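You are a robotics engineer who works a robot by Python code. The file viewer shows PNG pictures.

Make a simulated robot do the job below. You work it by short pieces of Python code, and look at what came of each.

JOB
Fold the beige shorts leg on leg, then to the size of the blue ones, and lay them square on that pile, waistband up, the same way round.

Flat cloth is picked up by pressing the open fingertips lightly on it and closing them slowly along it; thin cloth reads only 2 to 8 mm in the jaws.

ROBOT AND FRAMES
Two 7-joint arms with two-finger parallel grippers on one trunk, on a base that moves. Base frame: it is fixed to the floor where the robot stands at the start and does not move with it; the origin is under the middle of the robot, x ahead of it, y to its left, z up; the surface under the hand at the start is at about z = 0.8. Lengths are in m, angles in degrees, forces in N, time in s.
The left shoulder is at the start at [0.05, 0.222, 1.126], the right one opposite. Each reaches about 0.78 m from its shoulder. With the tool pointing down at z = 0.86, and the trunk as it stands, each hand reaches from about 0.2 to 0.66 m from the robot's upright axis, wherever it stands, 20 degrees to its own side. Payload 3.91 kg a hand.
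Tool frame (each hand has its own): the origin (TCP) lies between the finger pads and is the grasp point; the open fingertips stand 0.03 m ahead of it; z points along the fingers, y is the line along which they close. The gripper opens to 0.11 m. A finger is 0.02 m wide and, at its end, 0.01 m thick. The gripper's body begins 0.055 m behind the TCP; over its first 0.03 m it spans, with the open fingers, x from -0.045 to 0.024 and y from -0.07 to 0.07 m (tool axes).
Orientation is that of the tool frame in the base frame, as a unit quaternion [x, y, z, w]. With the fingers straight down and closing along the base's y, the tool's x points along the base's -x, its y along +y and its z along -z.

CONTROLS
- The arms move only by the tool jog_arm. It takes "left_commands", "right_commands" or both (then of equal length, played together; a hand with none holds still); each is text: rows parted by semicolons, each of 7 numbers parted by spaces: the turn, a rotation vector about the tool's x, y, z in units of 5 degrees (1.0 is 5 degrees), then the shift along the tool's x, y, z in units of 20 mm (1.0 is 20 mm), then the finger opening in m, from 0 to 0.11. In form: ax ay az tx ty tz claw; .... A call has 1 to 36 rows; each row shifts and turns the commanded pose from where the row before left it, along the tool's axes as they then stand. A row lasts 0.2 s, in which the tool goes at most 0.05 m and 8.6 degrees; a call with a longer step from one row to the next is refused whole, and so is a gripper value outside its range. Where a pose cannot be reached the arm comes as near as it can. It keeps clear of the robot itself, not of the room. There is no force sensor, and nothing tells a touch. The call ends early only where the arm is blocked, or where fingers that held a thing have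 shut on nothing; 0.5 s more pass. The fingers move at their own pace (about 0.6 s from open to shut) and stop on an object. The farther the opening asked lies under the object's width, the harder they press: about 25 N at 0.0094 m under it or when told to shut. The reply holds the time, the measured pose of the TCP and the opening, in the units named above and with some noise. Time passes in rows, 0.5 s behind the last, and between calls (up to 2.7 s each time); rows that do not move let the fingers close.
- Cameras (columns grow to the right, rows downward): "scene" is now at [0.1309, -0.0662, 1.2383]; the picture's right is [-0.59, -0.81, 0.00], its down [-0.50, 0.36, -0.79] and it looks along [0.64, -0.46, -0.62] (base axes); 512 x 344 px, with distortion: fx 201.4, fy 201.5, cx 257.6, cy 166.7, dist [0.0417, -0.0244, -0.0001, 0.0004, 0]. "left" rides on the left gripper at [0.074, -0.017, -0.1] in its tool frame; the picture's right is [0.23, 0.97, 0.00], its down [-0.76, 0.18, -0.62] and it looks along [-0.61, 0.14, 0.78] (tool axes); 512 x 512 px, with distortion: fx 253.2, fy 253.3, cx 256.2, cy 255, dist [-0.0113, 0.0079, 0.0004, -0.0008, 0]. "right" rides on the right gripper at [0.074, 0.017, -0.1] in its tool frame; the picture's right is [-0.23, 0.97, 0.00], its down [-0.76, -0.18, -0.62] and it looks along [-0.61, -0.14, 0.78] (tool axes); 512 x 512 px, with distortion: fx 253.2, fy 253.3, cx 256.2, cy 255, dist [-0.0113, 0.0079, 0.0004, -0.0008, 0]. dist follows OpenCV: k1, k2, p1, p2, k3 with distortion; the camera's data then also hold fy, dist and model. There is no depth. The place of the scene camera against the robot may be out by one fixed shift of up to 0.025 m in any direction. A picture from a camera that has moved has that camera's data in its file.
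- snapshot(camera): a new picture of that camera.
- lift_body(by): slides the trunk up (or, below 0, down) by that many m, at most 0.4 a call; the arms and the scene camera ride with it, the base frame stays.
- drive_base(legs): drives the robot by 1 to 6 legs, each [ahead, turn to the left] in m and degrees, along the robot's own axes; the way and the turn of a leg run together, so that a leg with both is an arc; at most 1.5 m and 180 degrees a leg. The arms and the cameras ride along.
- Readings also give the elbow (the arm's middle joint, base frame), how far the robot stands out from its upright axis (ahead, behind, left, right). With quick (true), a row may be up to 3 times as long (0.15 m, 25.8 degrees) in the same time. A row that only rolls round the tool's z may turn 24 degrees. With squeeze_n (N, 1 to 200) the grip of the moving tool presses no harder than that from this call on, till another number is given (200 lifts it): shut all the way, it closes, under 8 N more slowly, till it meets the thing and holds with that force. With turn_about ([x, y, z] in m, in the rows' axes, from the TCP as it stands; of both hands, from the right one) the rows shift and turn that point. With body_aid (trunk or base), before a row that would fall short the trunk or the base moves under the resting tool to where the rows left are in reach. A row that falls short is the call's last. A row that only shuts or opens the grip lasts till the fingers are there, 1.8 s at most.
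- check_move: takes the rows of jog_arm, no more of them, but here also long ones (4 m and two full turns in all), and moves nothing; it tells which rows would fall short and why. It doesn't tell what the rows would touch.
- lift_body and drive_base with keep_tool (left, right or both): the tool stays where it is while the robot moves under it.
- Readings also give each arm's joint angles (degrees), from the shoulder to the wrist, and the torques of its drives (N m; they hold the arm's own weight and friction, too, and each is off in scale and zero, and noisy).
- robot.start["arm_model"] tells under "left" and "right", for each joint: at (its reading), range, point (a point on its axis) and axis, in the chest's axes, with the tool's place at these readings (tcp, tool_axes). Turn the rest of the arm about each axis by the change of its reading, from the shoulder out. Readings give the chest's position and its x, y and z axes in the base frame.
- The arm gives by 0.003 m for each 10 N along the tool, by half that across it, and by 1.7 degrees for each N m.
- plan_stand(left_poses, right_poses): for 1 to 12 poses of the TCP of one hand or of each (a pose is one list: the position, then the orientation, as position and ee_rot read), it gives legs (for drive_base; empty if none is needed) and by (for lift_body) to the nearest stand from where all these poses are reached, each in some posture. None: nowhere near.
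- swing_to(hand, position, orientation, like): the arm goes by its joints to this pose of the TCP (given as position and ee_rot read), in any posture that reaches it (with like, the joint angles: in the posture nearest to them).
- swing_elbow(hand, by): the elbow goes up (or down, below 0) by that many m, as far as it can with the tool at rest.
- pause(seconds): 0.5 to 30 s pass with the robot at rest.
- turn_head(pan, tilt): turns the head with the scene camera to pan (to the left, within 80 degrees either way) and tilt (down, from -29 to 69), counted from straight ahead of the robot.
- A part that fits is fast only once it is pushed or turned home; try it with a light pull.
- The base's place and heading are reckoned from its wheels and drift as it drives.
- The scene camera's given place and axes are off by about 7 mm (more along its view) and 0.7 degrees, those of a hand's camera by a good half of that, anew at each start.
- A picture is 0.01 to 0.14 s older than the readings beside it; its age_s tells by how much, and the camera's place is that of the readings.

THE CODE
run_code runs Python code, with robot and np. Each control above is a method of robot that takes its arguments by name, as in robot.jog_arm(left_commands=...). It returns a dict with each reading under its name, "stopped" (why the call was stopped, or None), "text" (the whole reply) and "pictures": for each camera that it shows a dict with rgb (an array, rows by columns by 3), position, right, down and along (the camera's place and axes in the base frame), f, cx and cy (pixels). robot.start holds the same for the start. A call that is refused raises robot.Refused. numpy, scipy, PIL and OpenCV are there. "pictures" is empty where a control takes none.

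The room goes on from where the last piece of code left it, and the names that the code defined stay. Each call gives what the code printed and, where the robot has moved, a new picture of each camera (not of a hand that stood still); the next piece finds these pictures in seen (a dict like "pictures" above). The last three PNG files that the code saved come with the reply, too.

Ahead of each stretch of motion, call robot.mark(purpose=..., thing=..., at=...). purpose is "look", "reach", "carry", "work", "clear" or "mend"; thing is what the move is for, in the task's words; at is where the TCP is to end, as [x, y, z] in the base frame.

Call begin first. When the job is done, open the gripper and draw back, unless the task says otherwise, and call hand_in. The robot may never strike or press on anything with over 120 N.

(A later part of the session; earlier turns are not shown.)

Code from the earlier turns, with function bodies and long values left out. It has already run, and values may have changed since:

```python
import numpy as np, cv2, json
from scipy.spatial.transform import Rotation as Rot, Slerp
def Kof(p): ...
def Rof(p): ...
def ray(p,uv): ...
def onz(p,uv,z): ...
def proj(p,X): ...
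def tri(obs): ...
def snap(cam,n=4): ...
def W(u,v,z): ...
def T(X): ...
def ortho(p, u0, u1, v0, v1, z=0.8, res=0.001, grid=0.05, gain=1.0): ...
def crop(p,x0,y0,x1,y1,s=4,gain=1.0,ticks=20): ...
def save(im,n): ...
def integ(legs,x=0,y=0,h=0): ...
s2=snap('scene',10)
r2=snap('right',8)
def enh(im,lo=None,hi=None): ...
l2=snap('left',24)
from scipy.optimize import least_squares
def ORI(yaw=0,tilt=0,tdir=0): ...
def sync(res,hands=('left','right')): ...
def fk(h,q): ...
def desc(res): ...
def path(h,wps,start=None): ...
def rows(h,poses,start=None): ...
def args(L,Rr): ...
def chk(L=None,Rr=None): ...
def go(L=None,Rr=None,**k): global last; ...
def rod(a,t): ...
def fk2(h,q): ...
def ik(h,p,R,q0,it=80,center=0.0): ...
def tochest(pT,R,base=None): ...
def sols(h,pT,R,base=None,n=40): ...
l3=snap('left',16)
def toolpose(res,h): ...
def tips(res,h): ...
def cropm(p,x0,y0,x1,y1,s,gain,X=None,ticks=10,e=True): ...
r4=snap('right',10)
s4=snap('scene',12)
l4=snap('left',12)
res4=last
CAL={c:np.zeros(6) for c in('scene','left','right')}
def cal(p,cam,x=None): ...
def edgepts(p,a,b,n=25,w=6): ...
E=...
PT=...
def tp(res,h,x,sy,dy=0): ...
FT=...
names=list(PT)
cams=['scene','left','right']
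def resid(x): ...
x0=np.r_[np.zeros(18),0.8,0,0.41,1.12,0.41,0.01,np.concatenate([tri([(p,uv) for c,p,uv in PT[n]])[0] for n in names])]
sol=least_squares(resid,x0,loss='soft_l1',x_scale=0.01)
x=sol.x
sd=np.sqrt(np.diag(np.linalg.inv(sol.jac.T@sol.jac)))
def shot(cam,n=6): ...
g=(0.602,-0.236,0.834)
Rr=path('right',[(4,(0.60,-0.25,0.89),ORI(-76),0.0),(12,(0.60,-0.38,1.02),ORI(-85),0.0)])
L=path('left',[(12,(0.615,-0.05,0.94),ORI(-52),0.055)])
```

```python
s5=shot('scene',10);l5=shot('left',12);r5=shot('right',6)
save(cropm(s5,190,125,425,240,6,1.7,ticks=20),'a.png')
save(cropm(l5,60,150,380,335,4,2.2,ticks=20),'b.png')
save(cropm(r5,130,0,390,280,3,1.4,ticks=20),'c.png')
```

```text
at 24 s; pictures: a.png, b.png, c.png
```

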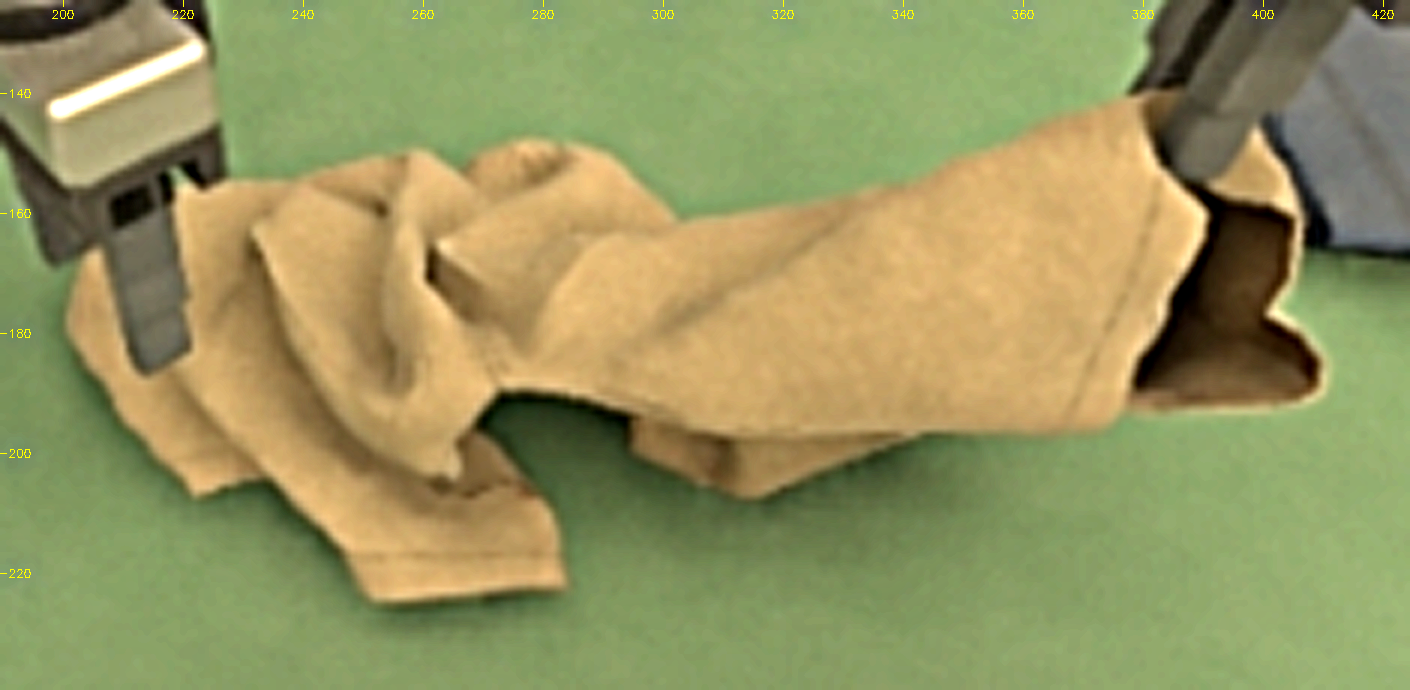

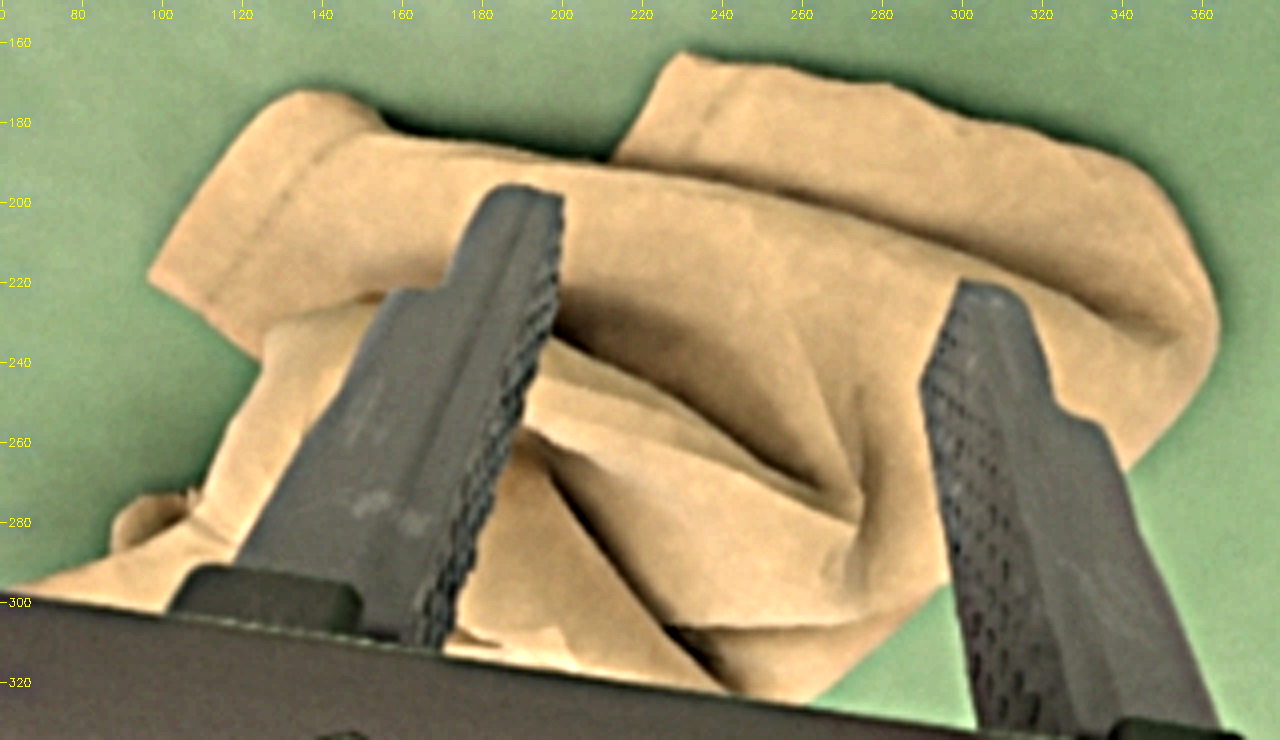

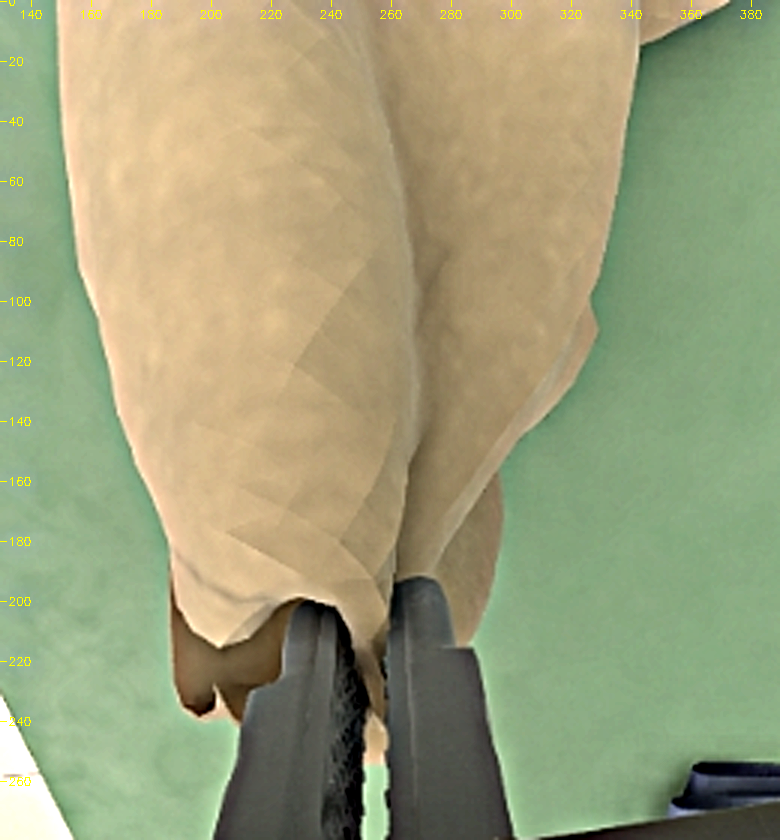

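```python
print(T(onz(l5,[(230,162.5),(212,190),(280,170),(245,195)],0.804)).round(4))
print(T(tri([(l5,(230,162.5)),(cal(l2,'left'),(318.7,136.7)),(s5,(222,206.8))])[0]))
g=(0.617,-0.066,0.828)
L=path('left',[(7,g,ORI(-54),0.055),(8,g,ORI(-54),0.055),(15,g,ORI(-54),0.0),(17,g,ORI(-54),0.0)])
robot.mark(purpose="reach",thing="beige shorts (lower hem)",at=W(*g).tolist())
go(L)
```

```text
[[ 0.604  -0.0668  0.804 ]
 [ 0.6126 -0.0978  0.804 ]
 [ 0.6373 -0.036   0.804 ]
 [ 0.6361 -0.0766  0.804 ]]
[ 0.60367199 -0.06713815  0.80313648]
left rows 17 max step 0.024 m 0.4 deg
left err [ 0.0021 -0.0007  0.0046] ang 0.82 tq [6.75, -1.12, 3.9, -1.07, 0.63, 0.12, 0.0]
left T=[ 0.6191 -0.0667  0.8326] z=[ 0.01 -0.   -1.  ] y=[0.81 0.59 0.01] w=0.0046 q=[92.3, 25.7, -112.5, 98.7, 88.0, -68.1, 19.4] el=[0.52 0.18 1.13]
right T=[ 0.5992 -0.3798  1.0205] z=[ 0.  0. -1.] y=[1.   0.09 0.  ] w=0.0068 q=[100.2, 55.0, -86.1, 110.4, -80.2, 99.3, -38.7] el=[ 0.43 -0.61  1.16]
t=28.9 stopped=None chest=[ 0.192 -0.151  1.125] head=0.3
at 29 s; pictures: scene, left
```

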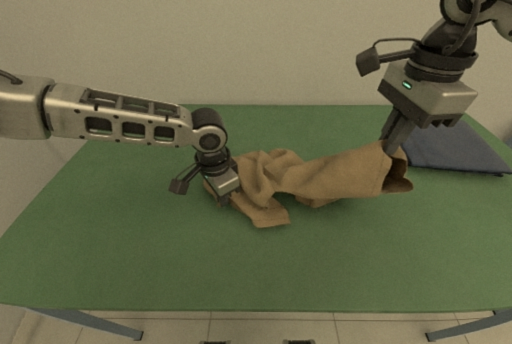

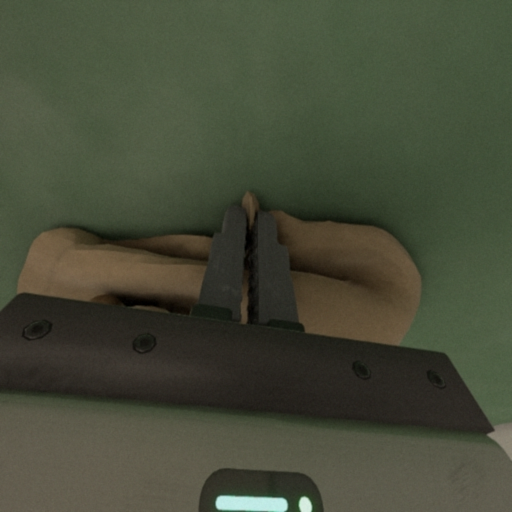

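```python
ZT=0.80
L=path('left',[(4,(0.615,-0.055,0.89),ORI(-58),0.0),(11,(0.61,0.04,1.07),ORI(-80,10),0.0),(22,(0.62,0.08,1.37),ORI(-90,45),0.0)])
Rr=path('right',[(4,(0.60,-0.38,1.03),ORI(-85),0.0),(11,(0.60,-0.38,1.11),ORI(-88,10),0.0),(22,(0.62,-0.38,1.37),ORI(-90,45),0.0)])
x=chk(L,Rr)
if 'every row' in x['text']:
    robot.mark(purpose="work",thing="beige shorts (let them hang out)",at=W(0.62,0.08,1.37).tolist())
    go(L,Rr)
    last=robot.turn_head(pan=0,tilt=22)
```

```text
left rows 22 max step 0.037 m 4.4 deg
right rows 22 max step 0.032 m 4.3 deg
every row is in reach
left rows 22 max step 0.037 m 4.4 deg
right rows 22 max step 0.032 m 4.3 deg
left err [ 0.0001 -0.0002 -0.0003] ang 0.10 tq [6.8, -3.75, 5.16, -3.24, -0.89, 0.63, 0.02]
right err [-0.0001 -0.0004 -0.0004] ang 0.20 tq [7.41, -3.97, 4.9, -3.3, -0.69, -0.6, -0.02]
left T=[0.6201 0.0798 1.3697] z=[ 0.71  0.   -0.71] y=[ 0.71 -0.    0.71] w=0.0027 q=[144.3, 44.1, -85.6, 88.0, 96.2, -101.1, -45.2] el=[0.37 0.26 1.31]
right T=[ 0.6199 -0.3804  1.3696] z=[ 0.71 -0.   -0.7 ] y=[ 0.7  -0.    0.71] w=0.0049 q=[138.5, 43.3, -77.1, 88.1, -88.1, 105.2, -44.7] el=[ 0.39 -0.56  1.3 ]
t=33.7 stopped=None chest=[ 0.193 -0.151  1.126] head=0.3
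at 35 s; pictures: scene, right, left
```

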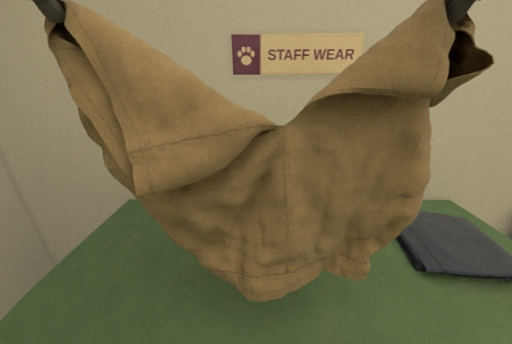

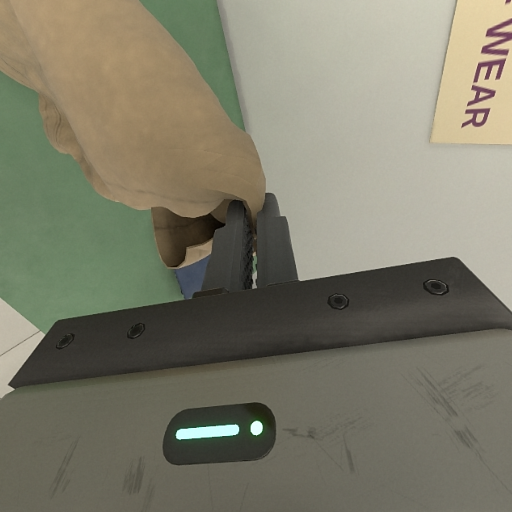

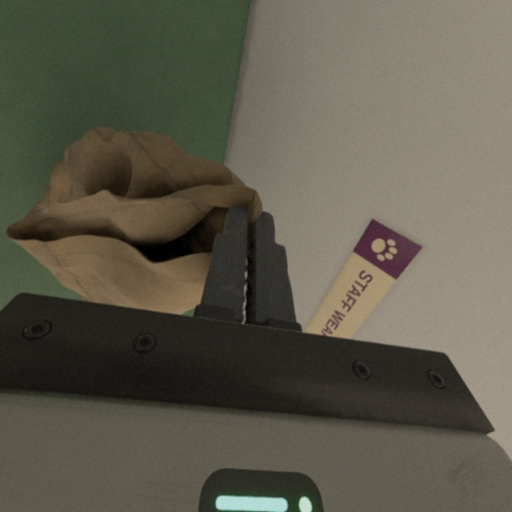

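```python
s6=shot('scene',8);l6=shot('left',8);r6=shot('right',6)
save(cropm(s6,20,0,512,320,3,1.7,ticks=20),'a.png')
save(cropm(l6,0,110,290,330,4,2.2,ticks=20),'b.png')
save(cropm(r6,0,0,300,310,3,1.3,ticks=20),'c.png')
```

```text
at 38 s; pictures: a.png, b.png, c.png
```

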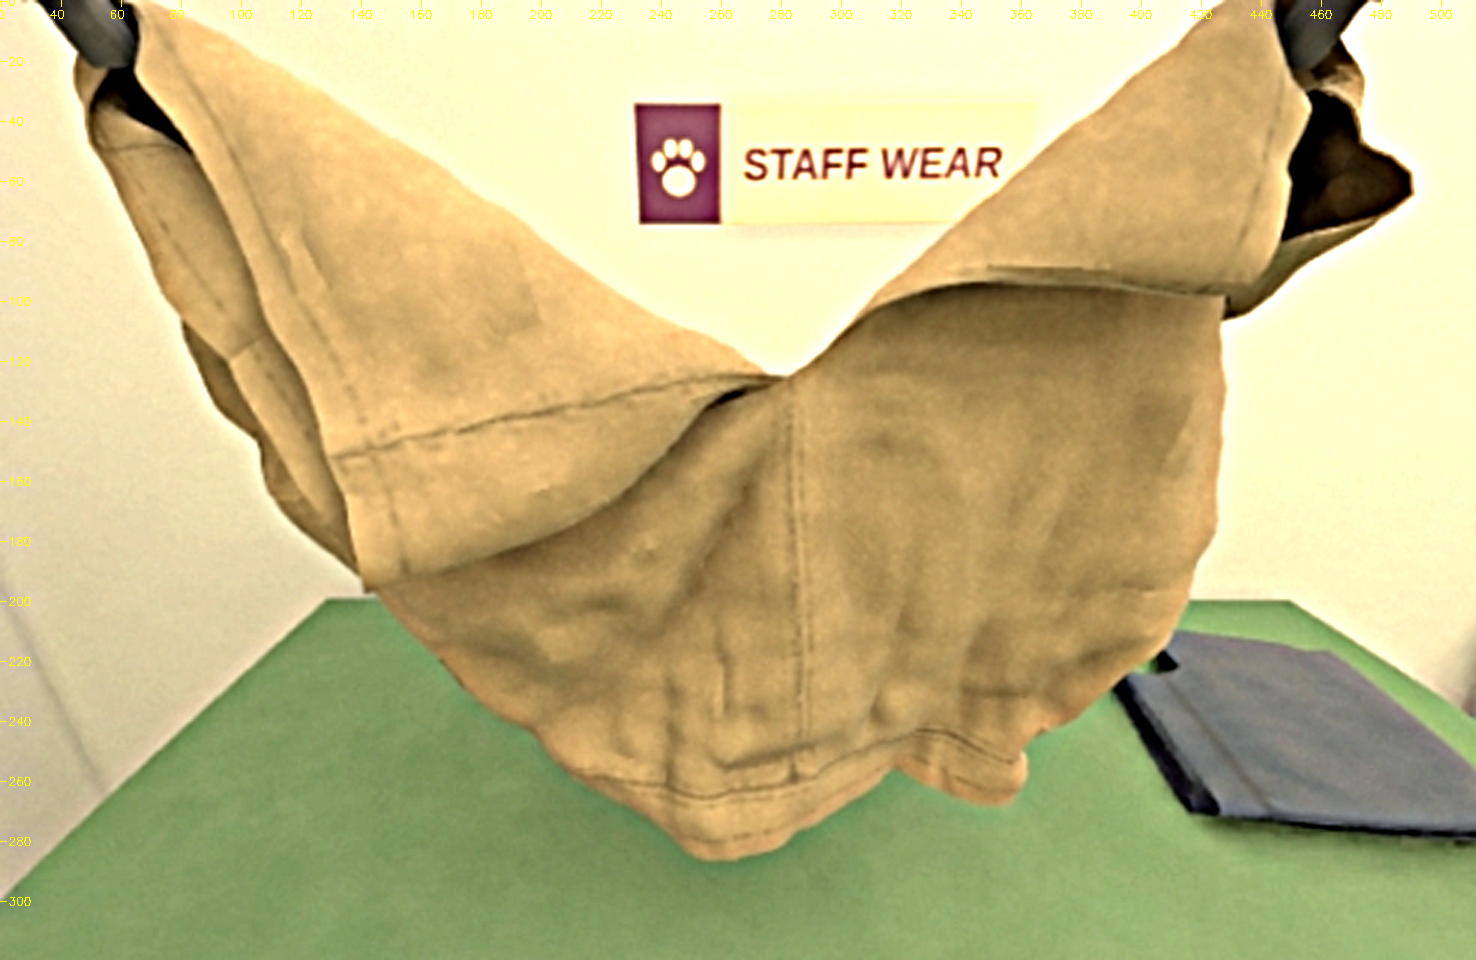

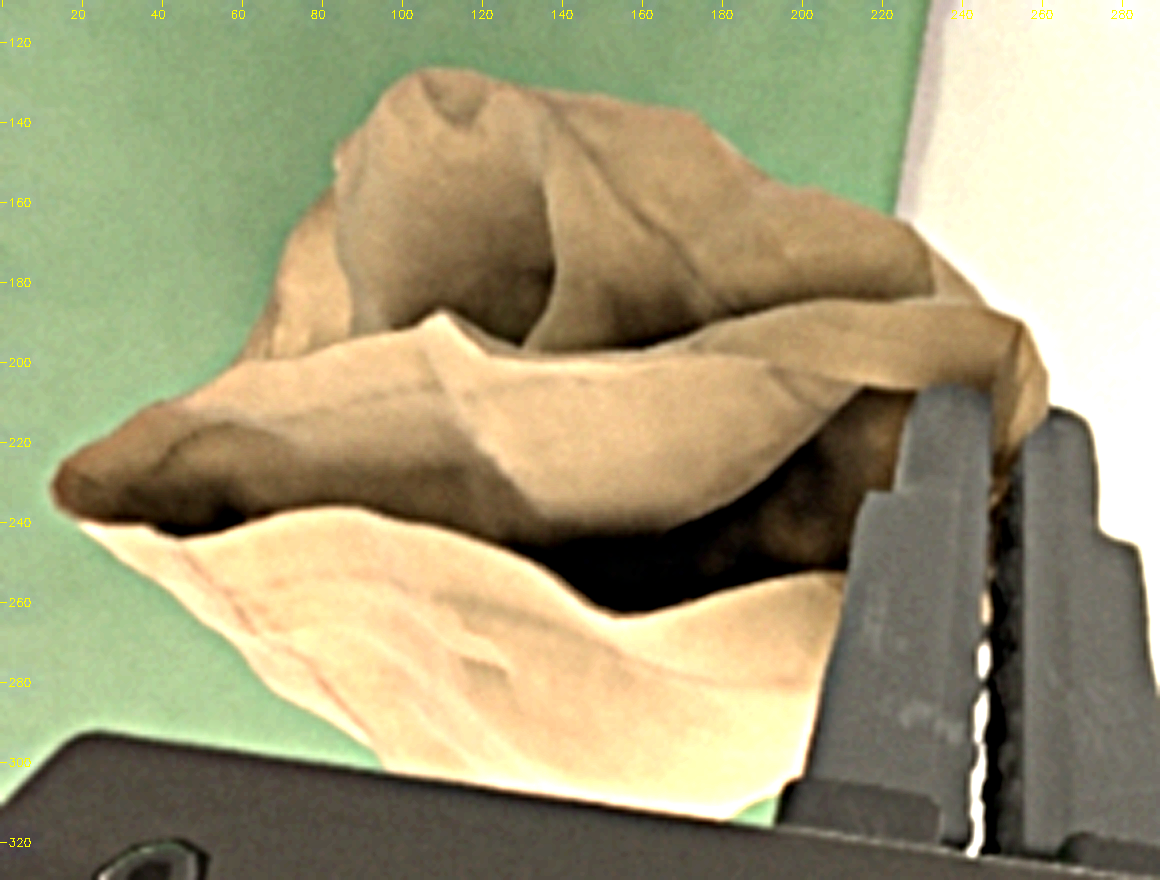

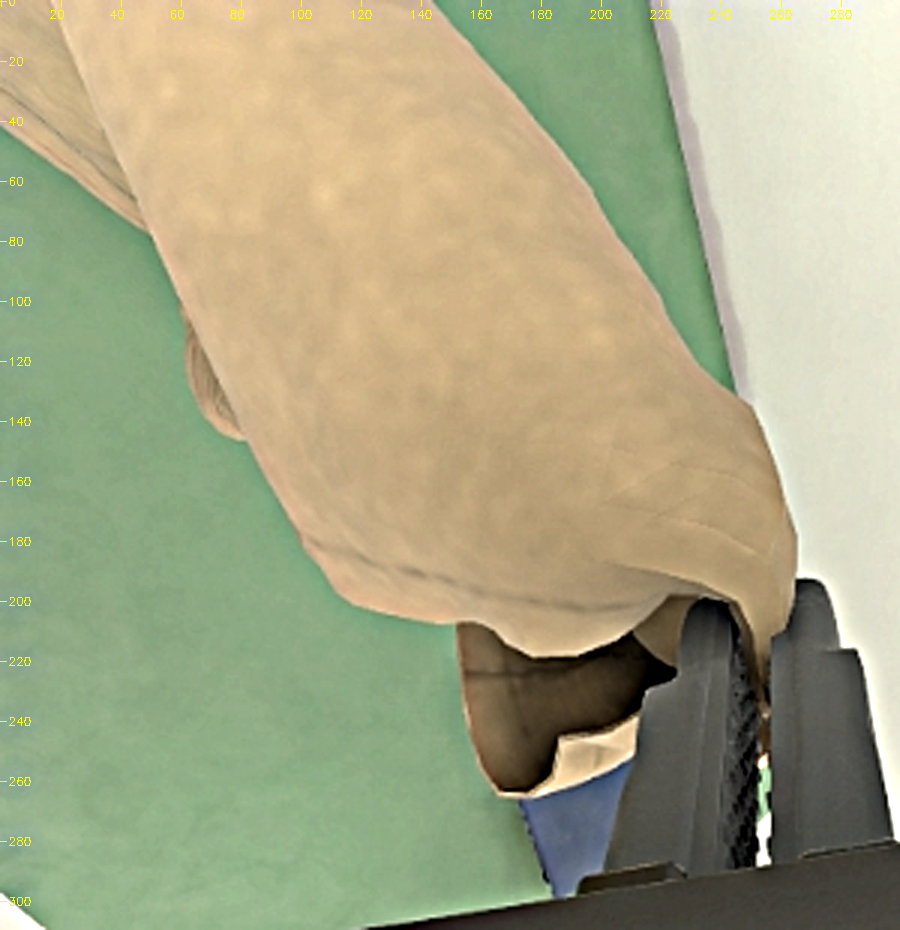

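```python
def both(wps,vl,vr):
    L=path('left',[(n,(u,vl,z),R,c) for n,u,z,R,c in wps]);Rr=path('right',[(n,(u,vr,z),R,c) for n,u,z,R,c in wps]);return L,Rr
L,Rr=both([(9,0.45,1.37,ORI(-90,50),0),(12,0.45,1.33,ORI(-90,50),0),(19,0.64,1.20,ORI(-90,45),0),(26,0.83,1.04,ORI(-90,45),0),(33,0.945,0.89,ORI(-90,52),0)],0.08,-0.38)
x=chk(L,Rr)
```

```text
left rows 33 max step 0.041 m 1.5 deg
right rows 33 max step 0.041 m 1.5 deg
every row is in reach
at 38 s; pictures: scene
```

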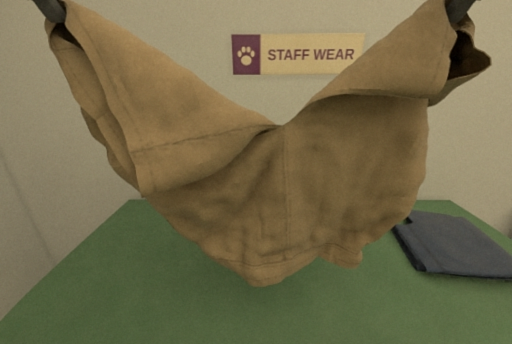

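```python
def onu(p,uv,u):
    d=T(ray(p,uv));o=T(p['position']);return o+d*((u-o[0])/d[:,0])[:,None]
print(T(s6['position']))
for u in(0.58,0.64,0.70): print(onu(s6,[(260,286),(350,267),(282,125)],u).round(3).tolist())
X,e=tri([(s6,(352,267)),(r6,(77,146))]);print(T(X),e)
X,e=tri([(s6,(141,197)),(l6,(13,232))]);print(T(X),e)
```

```text
[ 0.34549485 -0.14913206  1.27313137]
[[0.58, -0.156, 0.957], [0.58, -0.299, 0.998], [0.58, -0.181, 1.225]]
[[0.64, -0.158, 0.876], [0.64, -0.338, 0.928], [0.64, -0.189, 1.213]]
[[0.7, -0.159, 0.795], [0.7, -0.376, 0.857], [0.7, -0.197, 1.201]]
[ 0.65254634 -0.35557894  0.90955109] [0.0046917463008483, 0.004691746300848269]
[ 0.54943144 -0.02159907  1.15245515] [0.003743823254420151, 0.003743823254420149]
at 38 s; pictures: none, as the robot has not moved
```

```python
L,Rr=both([(9,0.45,1.33,ORI(-90,50),0),(13,0.45,1.26,ORI(-90,50),0),(20,0.64,1.13,ORI(-90,45),0),(27,0.82,0.99,ORI(-90,45),0),(34,0.945,0.885,ORI(-90,52),0)],0.08,-0.38)
x=chk(L,Rr)
if 'every row' in x['text']:
    robot.mark(purpose="work",thing="beige shorts (lay out, waist toward me)",at=W(0.945,0.08,0.885).tolist())
    go(L,Rr)
    last=robot.turn_head(pan=0,tilt=52)
```

```text
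left rows 34 max step 0.041 m 1.5 deg
right rows 34 max step 0.041 m 1.5 deg
every row is in reach
left rows 34 max step 0.041 m 1.5 deg
right rows 34 max step 0.041 m 1.5 deg
left err [-0.0004 -0.0011 -0.001 ] ang 0.28 tq [15.44, 0.85, 4.28, -2.59, -0.48, 0.58, -0.02]
right err [-0.0003 -0.     -0.0005] ang 0.09 tq [13.73, 1.56, 4.45, -0.75, -0.36, -0.79, 0.03]
left T=[0.9446 0.0789 0.884 ] z=[ 0.79  0.   -0.61] y=[0.61 0.   0.79] w=0.0027 q=[82.0, 19.2, -105.0, 38.6, 64.3, -26.9, -45.8] el=[0.53 0.15 1.08]
right T=[ 0.9447 -0.38    0.8845] z=[ 0.79  0.   -0.61] y=[0.61 0.   0.79] w=0.0049 q=[80.7, 19.2, -100.6, 38.4, -118.0, 28.2, -47.9] el=[ 0.53 -0.45  1.08]
t=45.1 stopped=None chest=[ 0.192 -0.151  1.126] head=0.3
at 46 s; pictures: scene, right, left
```

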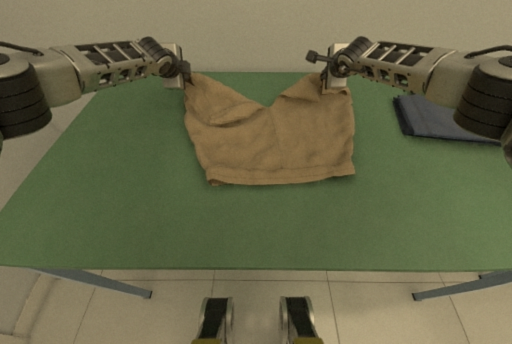

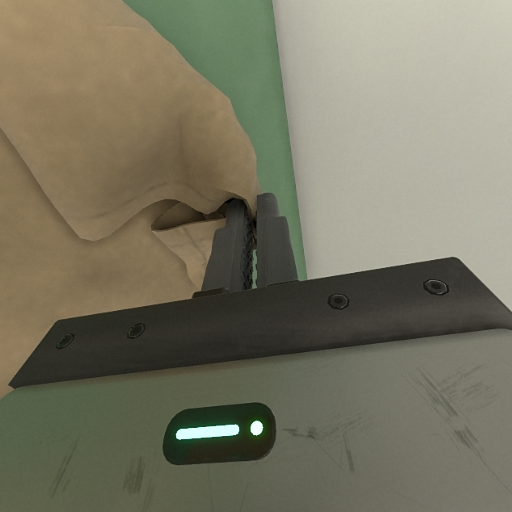

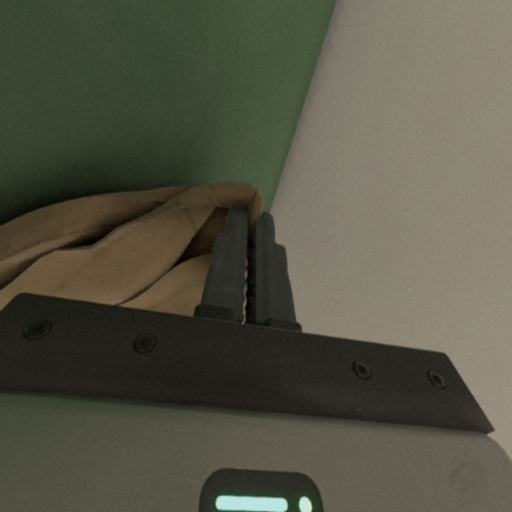

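```python
s7=shot('scene',16)
save(enh(ortho(s7,0.48,1.08,-0.5,0.2,0.808,0.0006,0.05,1.7)),'a.png')
save(cropm(s7,185,120,370,200,8,1.7,ticks=10),'b.png')
```

```text
at 46 s; pictures: a.png, b.png
```

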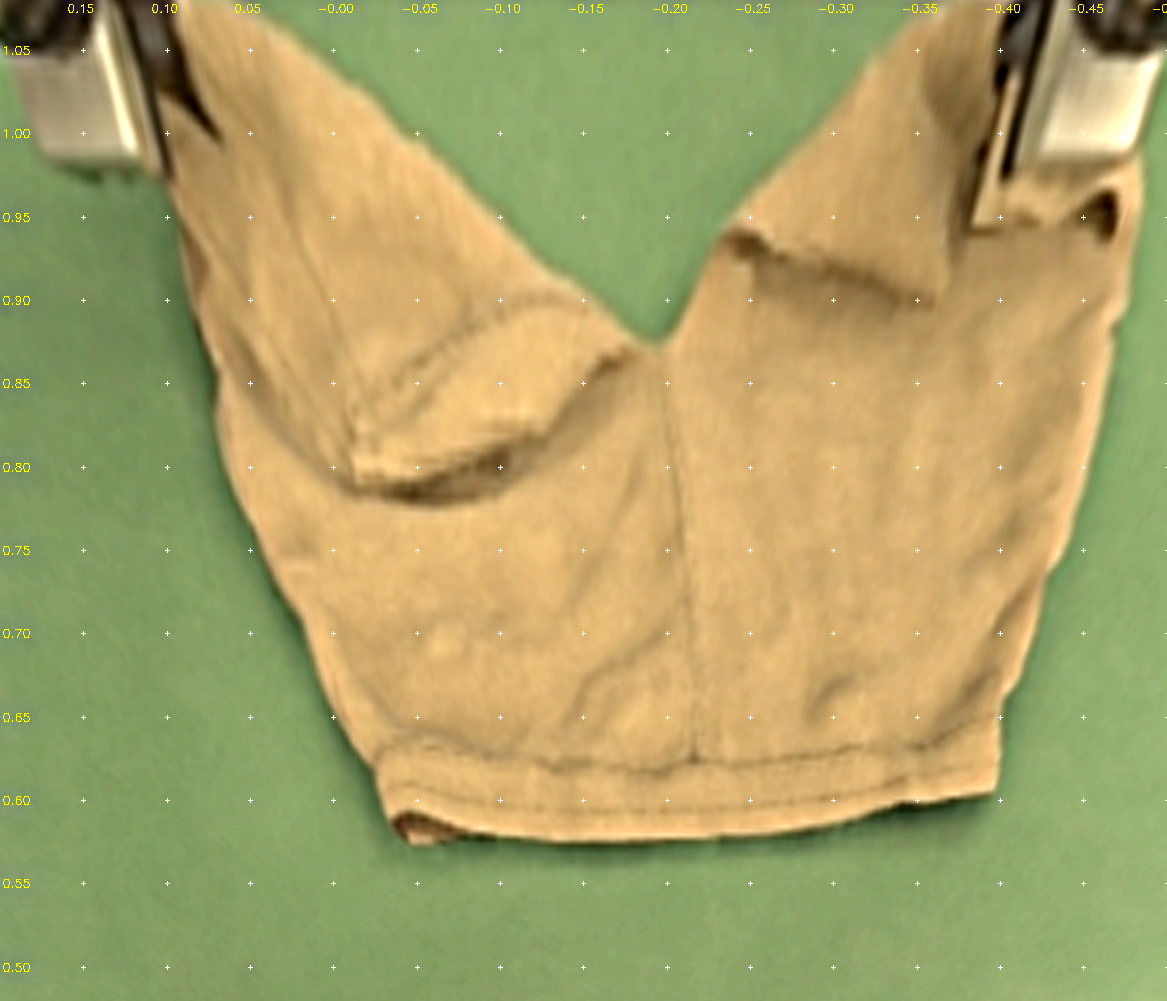

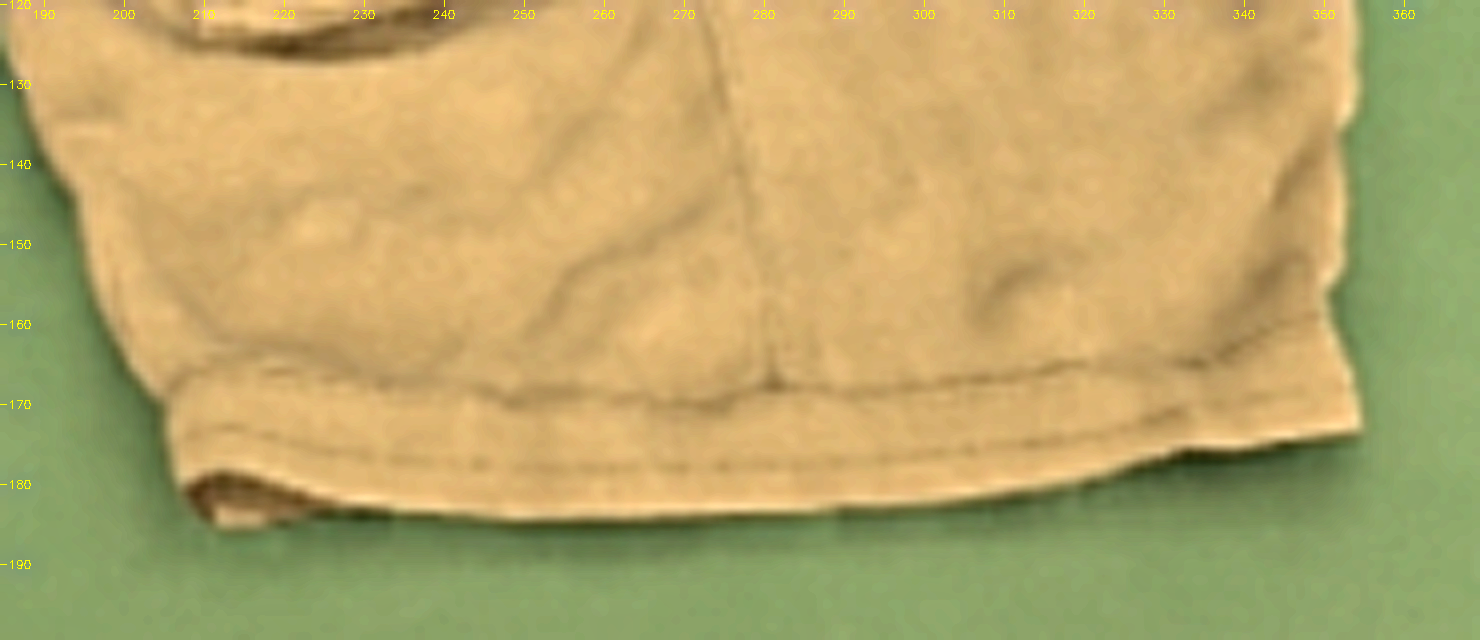

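```python
L=path('left',[(3,(0.945,0.08,0.885),ORI(-90,52),0.05),(7,(0.89,0.08,0.95),ORI(-90,45),0.06),(19,(0.60,-0.03,1.0),ORI(-96),0.07)])
Rr=path('right',[(3,(0.945,-0.38,0.885),ORI(-90,52),0.05),(7,(0.89,-0.38,0.95),ORI(-90,45),0.06),(19,(0.62,-0.39,1.0),ORI(-86),0.07)])
x=chk(L,Rr)
if 'every row' in x['text']:
    robot.mark(purpose="reach",thing="beige shorts (waistband ends)",at=W(0.60,-0.03,1.0).tolist())
    go(L,Rr)
```

```text
left rows 19 max step 0.036 m 5.2 deg
right rows 19 max step 0.031 m 5.1 deg
every row is in reach
left rows 19 max step 0.036 m 5.2 deg
right rows 19 max step 0.031 m 5.1 deg
left err [ 0.     -0.0005 -0.0001] ang 0.16 tq [9.47, -1.17, 6.53, -2.16, 0.07, -0.11, -0.06]
right err [-0.0002 -0.0005 -0.0001] ang 0.12 tq [8.85, -2.26, 7.36, -1.46, 0.11, 0.04, -0.07]
left T=[ 0.6    -0.0305  0.9999] z=[ 0. -0. -1.] y=[ 0.99 -0.11  0.  ] w=0.0699 q=[109.0, 36.6, -100.8, 107.9, 104.8, -86.0, -26.6] el=[0.48 0.23 1.2 ]
right T=[ 0.6198 -0.3905  0.9999] z=[ 0.  0. -1.] y=[1.   0.07 0.  ] w=0.0699 q=[107.5, 54.2, -100.0, 106.3, -79.1, 91.1, -42.6] el=[ 0.42 -0.6   1.18]
t=51.0 stopped=None chest=[ 0.192 -0.151  1.126] head=0.3
at 51 s; pictures: scene, right, left
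```

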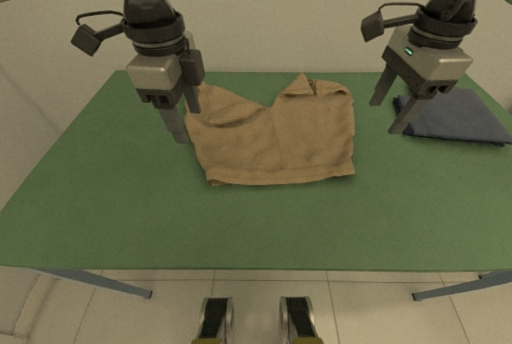

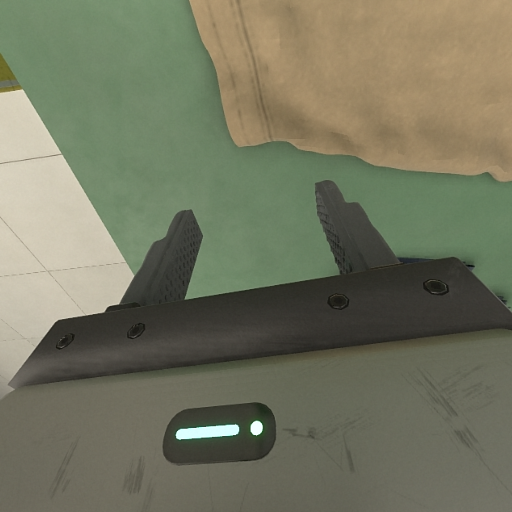

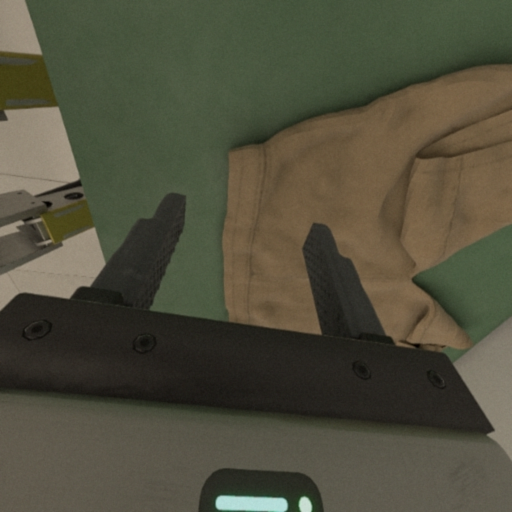

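```python
s8=shot('scene',10);l8=shot('left',12);r8=shot('right',8)
save(np.hstack([cropm(l8,205,115,305,215,6,2.2),cropm(r8,205,80,305,180,6,1.3)]),'a.png')
save(cropm(l8,0,0,160,330,3,2.0,ticks=20,e=False),'b.png')
for nm,o in(('Lcorner',[(l8,(229,151)),(s8,(207.3,180.5))]),('Lstitch',[(l8,(266,143)),(s8,(205.3,169))]),('Rcorner',[(r8,(236,147)),(s8,(354.8,173.5))]),('Rst',[(r8,(272,141)),(s8,(350,158.7))]),('centre',[(l8,(252,279)),(s8,(281,167.5))])):
    X,e=tri(o);print(nm,T(X).round(4),np.round(e,4))
print(T(onz(l8,[(229,151),(266,143)],0.815)),T(onz(r8,[(236,147),(272,141)],0.815)))
for z in(0.1,0.3,0.5,0.7,0.8): print(z,(T(onz(l8,[(0,195),(35,195),(0,272),(55,240)],z))-[0.192,-0.151,0]).round(2).tolist())
```

```text
Lcorner [ 0.5775 -0.0377  0.8236] [0.0004 0.0004]
Lstitch [ 0.6143 -0.0267  0.8185] [0.0007 0.0007]
Rcorner [ 0.5986 -0.3921  0.8171] [0.0008 0.0008]
Rst [ 0.6374 -0.3892  0.826 ] [0.0014 0.0014]
centre [ 0.6204 -0.2156  0.8188] [0.0028 0.0028]
[[ 0.57670849 -0.0399707   0.815     ]
 [ 0.61414252 -0.02705425  0.815     ]] [[ 0.59803332 -0.39335095  0.815     ]
 [ 0.63708221 -0.39330617  0.815     ]]
0.1 [[-0.61, -0.41, 0.1], [-0.46, -0.39, 0.1], [-0.83, -0.88, 0.1], [-0.46, -0.62, 0.1]]
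0.3 [[-0.4, -0.29, 0.3], [-0.29, -0.27, 0.3], [-0.58, -0.66, 0.3], [-0.29, -0.46, 0.3]]
0.5 [[-0.2, -0.16, 0.5], [-0.11, -0.15, 0.5], [-0.33, -0.45, 0.5], [-0.11, -0.29, 0.5]]
0.7 [[0.0, -0.04, 0.7], [0.06, -0.04, 0.7], [-0.08, -0.23, 0.7], [0.06, -0.13, 0.7]]
0.8 [[0.11, 0.02, 0.8], [0.15, 0.02, 0.8], [0.04, -0.12, 0.8], [0.15, -0.05, 0.8]]
at 51 s; pictures: a.png, b.png
```

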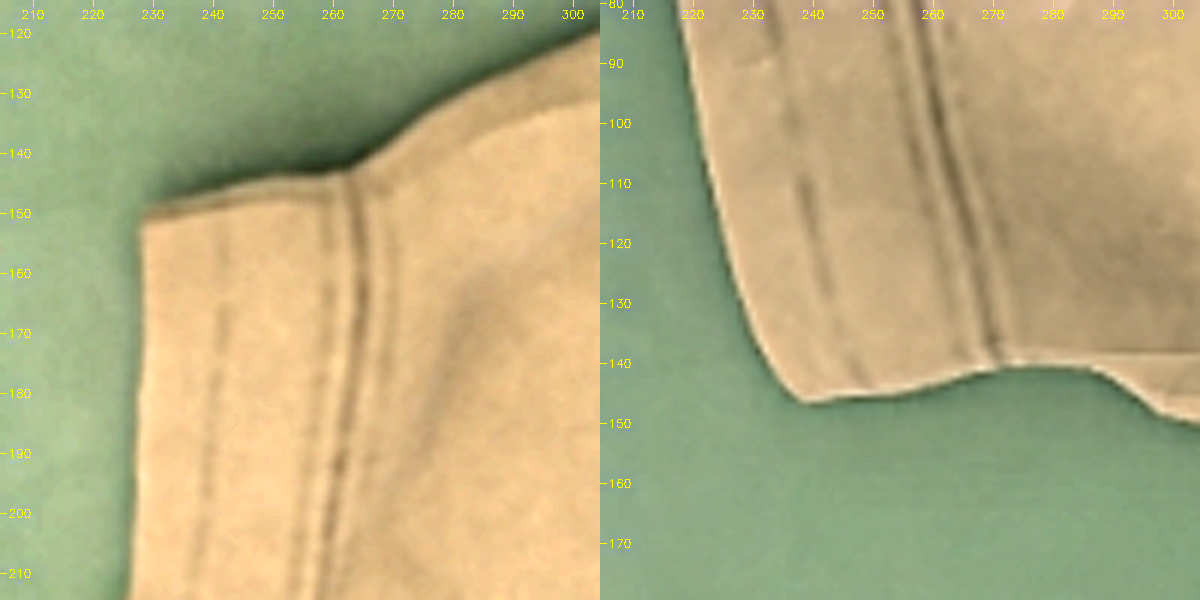

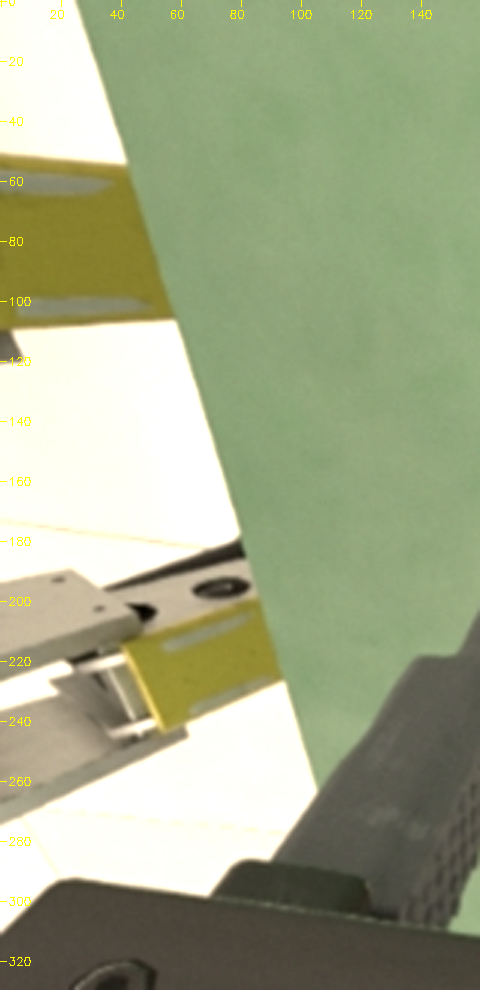

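```python
gl=(0.596,-0.051,0.832);gr=(0.613,-0.375,0.832)
L=path('left',[(6,(gl[0],gl[1],0.875),ORI(-90),0.058),(10,gl,ORI(-90),0.058),(11,gl,ORI(-90),0.058),(18,gl,ORI(-90),0.0),(20,gl,ORI(-90),0.0)])
Rr=path('right',[(6,(gr[0],gr[1],0.875),ORI(-82),0.058),(10,gr,ORI(-82),0.058),(11,gr,ORI(-82),0.058),(18,gr,ORI(-82),0.0),(20,gr,ORI(-82),0.0)])
x=chk(L,Rr)
if 'every row' in x['text']:
    robot.mark(purpose="reach",thing="beige shorts (waistband ends)",at=W(*gl).tolist())
    go(L,Rr)
```

```text
left rows 20 max step 0.029 m 1.4 deg
right rows 20 max step 0.028 m 1.0 deg
every row is in reach
left rows 20 max step 0.029 m 1.4 deg
right rows 20 max step 0.028 m 1.0 deg
left err [ 0.0004 -0.0007  0.0011] ang 0.70 tq [8.39, 0.18, 5.03, -1.44, 0.26, -0.23, -0.09]
right err [0.0002 0.0001 0.0016] ang 0.20 tq [7.88, 1.49, 5.02, 0.12, -0.07, 0.08, -0.07]
left T=[ 0.5964 -0.0517  0.8331] z=[ 0.01 -0.01 -1.  ] y=[1.   0.   0.01] w=0.0110 q=[92.4, 29.8, -113.2, 105.2, 85.8, -67.7, -14.0] el=[0.51 0.2  1.13]
right T=[ 0.6132 -0.3749  0.8336] z=[-0.  0. -1.] y=[ 0.99  0.14 -0.  ] w=0.0030 q=[89.1, 50.5, -108.9, 105.6, -95.9, 71.1, -41.7] el=[ 0.45 -0.59  1.12]
t=56.8 stopped=None chest=[ 0.192 -0.151  1.128] head=0.3
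at 57 s; pictures: scene, right, left
```

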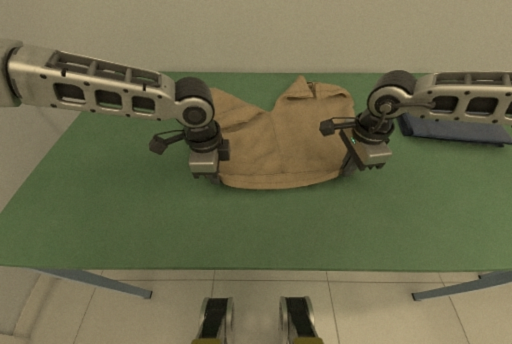

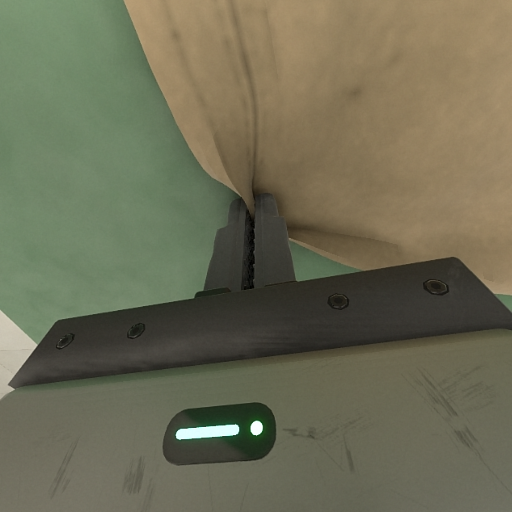

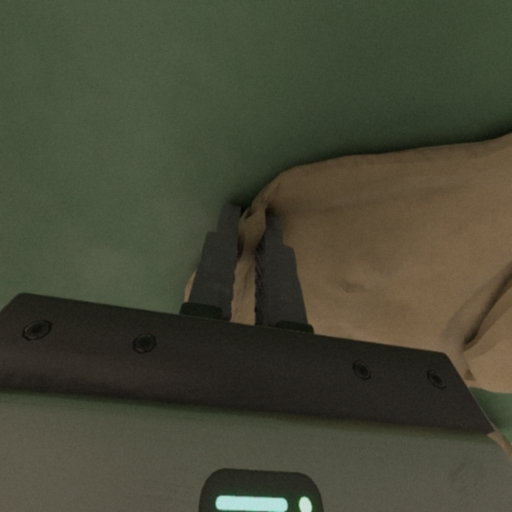

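```python
l9=shot('left',8);r9=shot('right',8)
save(np.hstack([cropm(l9,190,160,320,310,5,2.4),cropm(r9,190,140,320,290,5,1.5)]),'a.png')
def segd(a,b,c,d,n=8):
    t=np.linspace(0,1,n)[:,None];P=a+(b-a)*t;Q=c+(d-c)*t
    return np.linalg.norm(P[:,None]-Q[None],axis=2).min()
def caps(h,q):
    x,S,pts,ax=fk2(h,q);sy=-1 if h=='left' else 1
    return [(pts[1],pts[3],0.06),(pts[3],pts[5],0.05),(pts[5],x-0.09*S[:,2],0.05),(x-0.085*S[:,2]-0.05*S[:,1]-0.01*S[:,0],x-0.085*S[:,2]+0.05*S[:,1]-0.01*S[:,0],0.04),(x-0.05*S[:,2],x+0.02*S[:,2],0.015),(x+S@[0.08,0.017*sy,-0.105],x+S@[0.08,0.017*sy,-0.11],0.03)]
def clear(ql,qr):
    A=caps('left',ql);B=caps('right',qr)
    return min(segd(a[0],a[1],b[0],b[1])-a[2]-b[2] for a in A for b in B)
def chestclear(h,q):
    m=1
    for a,b,r_ in caps(h,q)[1:]:
        P=a+(b-a)*np.linspace(0,1,8)[:,None]
        d=np.linalg.norm(np.maximum(np.abs(P-[0,0,0.0])-[0.14,0.15,0.25],0),axis=1).min()-r_;m=min(m,d)
    return m
def track(h,seq,q0,base):
    q=np.array(q0,float);out=[]
    for pT,R in seq:
        p,Rc=tochest(pT,R,base);q,e,pts=ik(h,p,Rc,q,center=0.2);out.append((q.copy(),e,pts))
    return out
def report(sl,sr,base,q0l=None,q0r=None):
    A=track('left',sl,q0l or last['left_joint angles'],base);B=track('right',sr,q0r or last['right_joint angles'],base)
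    for a,b in zip(A,B):
        print('L',a[0].round(0),'%.3f'%a[1],'R',b[0].round(0),'%.3f'%b[1],'arms %.3f chest %.3f %.3f'%(clear(a[0],b[0]),chestclear('left',a[0]),chestclear('right',b[0])))
for hd in(25,32,40):
    print('heading',hd)
    base=(0.192,-0.151,hd,1.126)
    sl=[((0.6,0.1,1.1),ORI(-60,20)),((0.52,0.21,1.34),ORI(0,20,30)),((0.52,0.05,1.19),ORI(0,15,0)),((0.52,-0.1,1.05),ORI(0,20,-60)),((0.52,-0.22,0.93),ORI(0,35,-80)),((0.52,-0.33,0.84),ORI(0,42,-85))]
    sr=[((0.7,-0.2,1.1),ORI(-60,20)),((0.85,0.21,1.34),ORI(0,85,45)),((0.85,0.05,1.19),ORI(0,45,35)),((0.85,-0.1,1.05),ORI(0,20,20)),((0.85,-0.22,0.93),ORI(0,5,0)),((0.85,-0.33,0.84),ORI(0))]
    report(sl,sr,base)
```

```text
heading 25
L [113.  28. -90.  96.  97. -84. -15.] 0.000 R [122.  55. -99. 111. -87.  96. -42.] 0.000 arms 0.147 chest 0.176 0.191
L [ 143.   27.  -97.   64.  112. -111.   14.] 0.000 R [ 114.  -10. -103.   19.  -91.   24. -110.] 0.030 arms 0.144 chest 0.142 0.126
L [128.  26. -86.  99. 116. -94.  52.] 0.000 R [ 114.   14.  -95.   51.  -94.   65. -115.] 0.000 arms 0.125 chest 0.109 0.168
L [106.  11. -85. 108. 103. -73.  74.] 0.000 R [ 105.   33.  -96.   66.  -92.   81. -122.] 0.000 arms 0.123 chest 0.066 0.221
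L [ 80.  -3. -89. 101.  81. -58.  78.] 0.000 R [  92.   45.  -96.   65.  -90.   83. -134.] 0.000 arms 0.094 chest 0.034 0.249
L [ 55. -19. -89.  78.  67. -54.  67.] 0.000 R [  79.   54.  -91.   60.  -91.   78. -149.] 0.000 arms 0.097 chest 0.037 0.266
heading 32
L [111.  18. -89.  89.  97. -83. -20.] 0.000 R [123.  66. -97. 117. -88. 102. -40.] 0.000 arms 0.147 chest 0.171 0.191
L [ 140.   18.  -94.   56.  112. -110.    9.] 0.000 R [ 115.   -1.  -92.   25. -108.   30. -105.] 0.000 arms 0.137 chest 0.123 0.136
L [126.  18. -85.  93. 115. -93.  47.] 0.000 R [ 114.   27.  -93.   63. -100.   69. -109.] 0.000 arms 0.134 chest 0.116 0.198
L [105.   4. -84. 102. 103. -74.  68.] 0.000 R [ 106.   45.  -96.   76.  -94.   83. -118.] 0.000 arms 0.117 chest 0.060 0.247
L [ 79. -10. -89.  95.  84. -59.  71.] 0.000 R [  92.   58.  -95.   75.  -92.   84. -131.] 0.000 arms 0.085 chest 0.018 0.274
L [ 50. -21. -88.  73.  67. -58.  59.] 0.049 R [  76.   67.  -89.   68.  -91.   77. -146.] 0.000 arms 0.135 chest 0.038 0.290
heading 40
L [110.   7. -87.  80.  97. -82. -26.] 0.000 R [122.  78. -91. 123. -89. 109. -39.] 0.000 arms 0.147 chest 0.160 0.191
L [ 137.    7.  -90.   44.  110. -109.    2.] 0.000 R [ 117.   17.  -95.   48. -123.   36.  -88.] 0.000 arms 0.139 chest 0.094 0.171
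L [125.   9. -83.  86. 114. -92.  42.] 0.000 R [ 116.   40.  -93.   74. -103.   73. -105.] 0.000 arms 0.142 chest 0.119 0.229
L [105.  -5. -83.  95. 105. -74.  62.] 0.000 R [ 107.   59.  -95.   85.  -96.   86. -115.] 0.000 arms 0.100 chest 0.048 0.272
L [ 78. -18. -89.  89.  87. -61.  64.] 0.000 R [  91.   72.  -92.   83.  -94.   85. -129.] 0.000 arms 0.068 chest 0.003 0.300
L [ 46. -21. -89.  70.  67. -61.  53.] 0.115 R [  70.   81.  -85.   75.  -89.   75. -146.] 0.000 arms 0.178 chest 0.025 0.313
at 57 s; pictures: a.png
```

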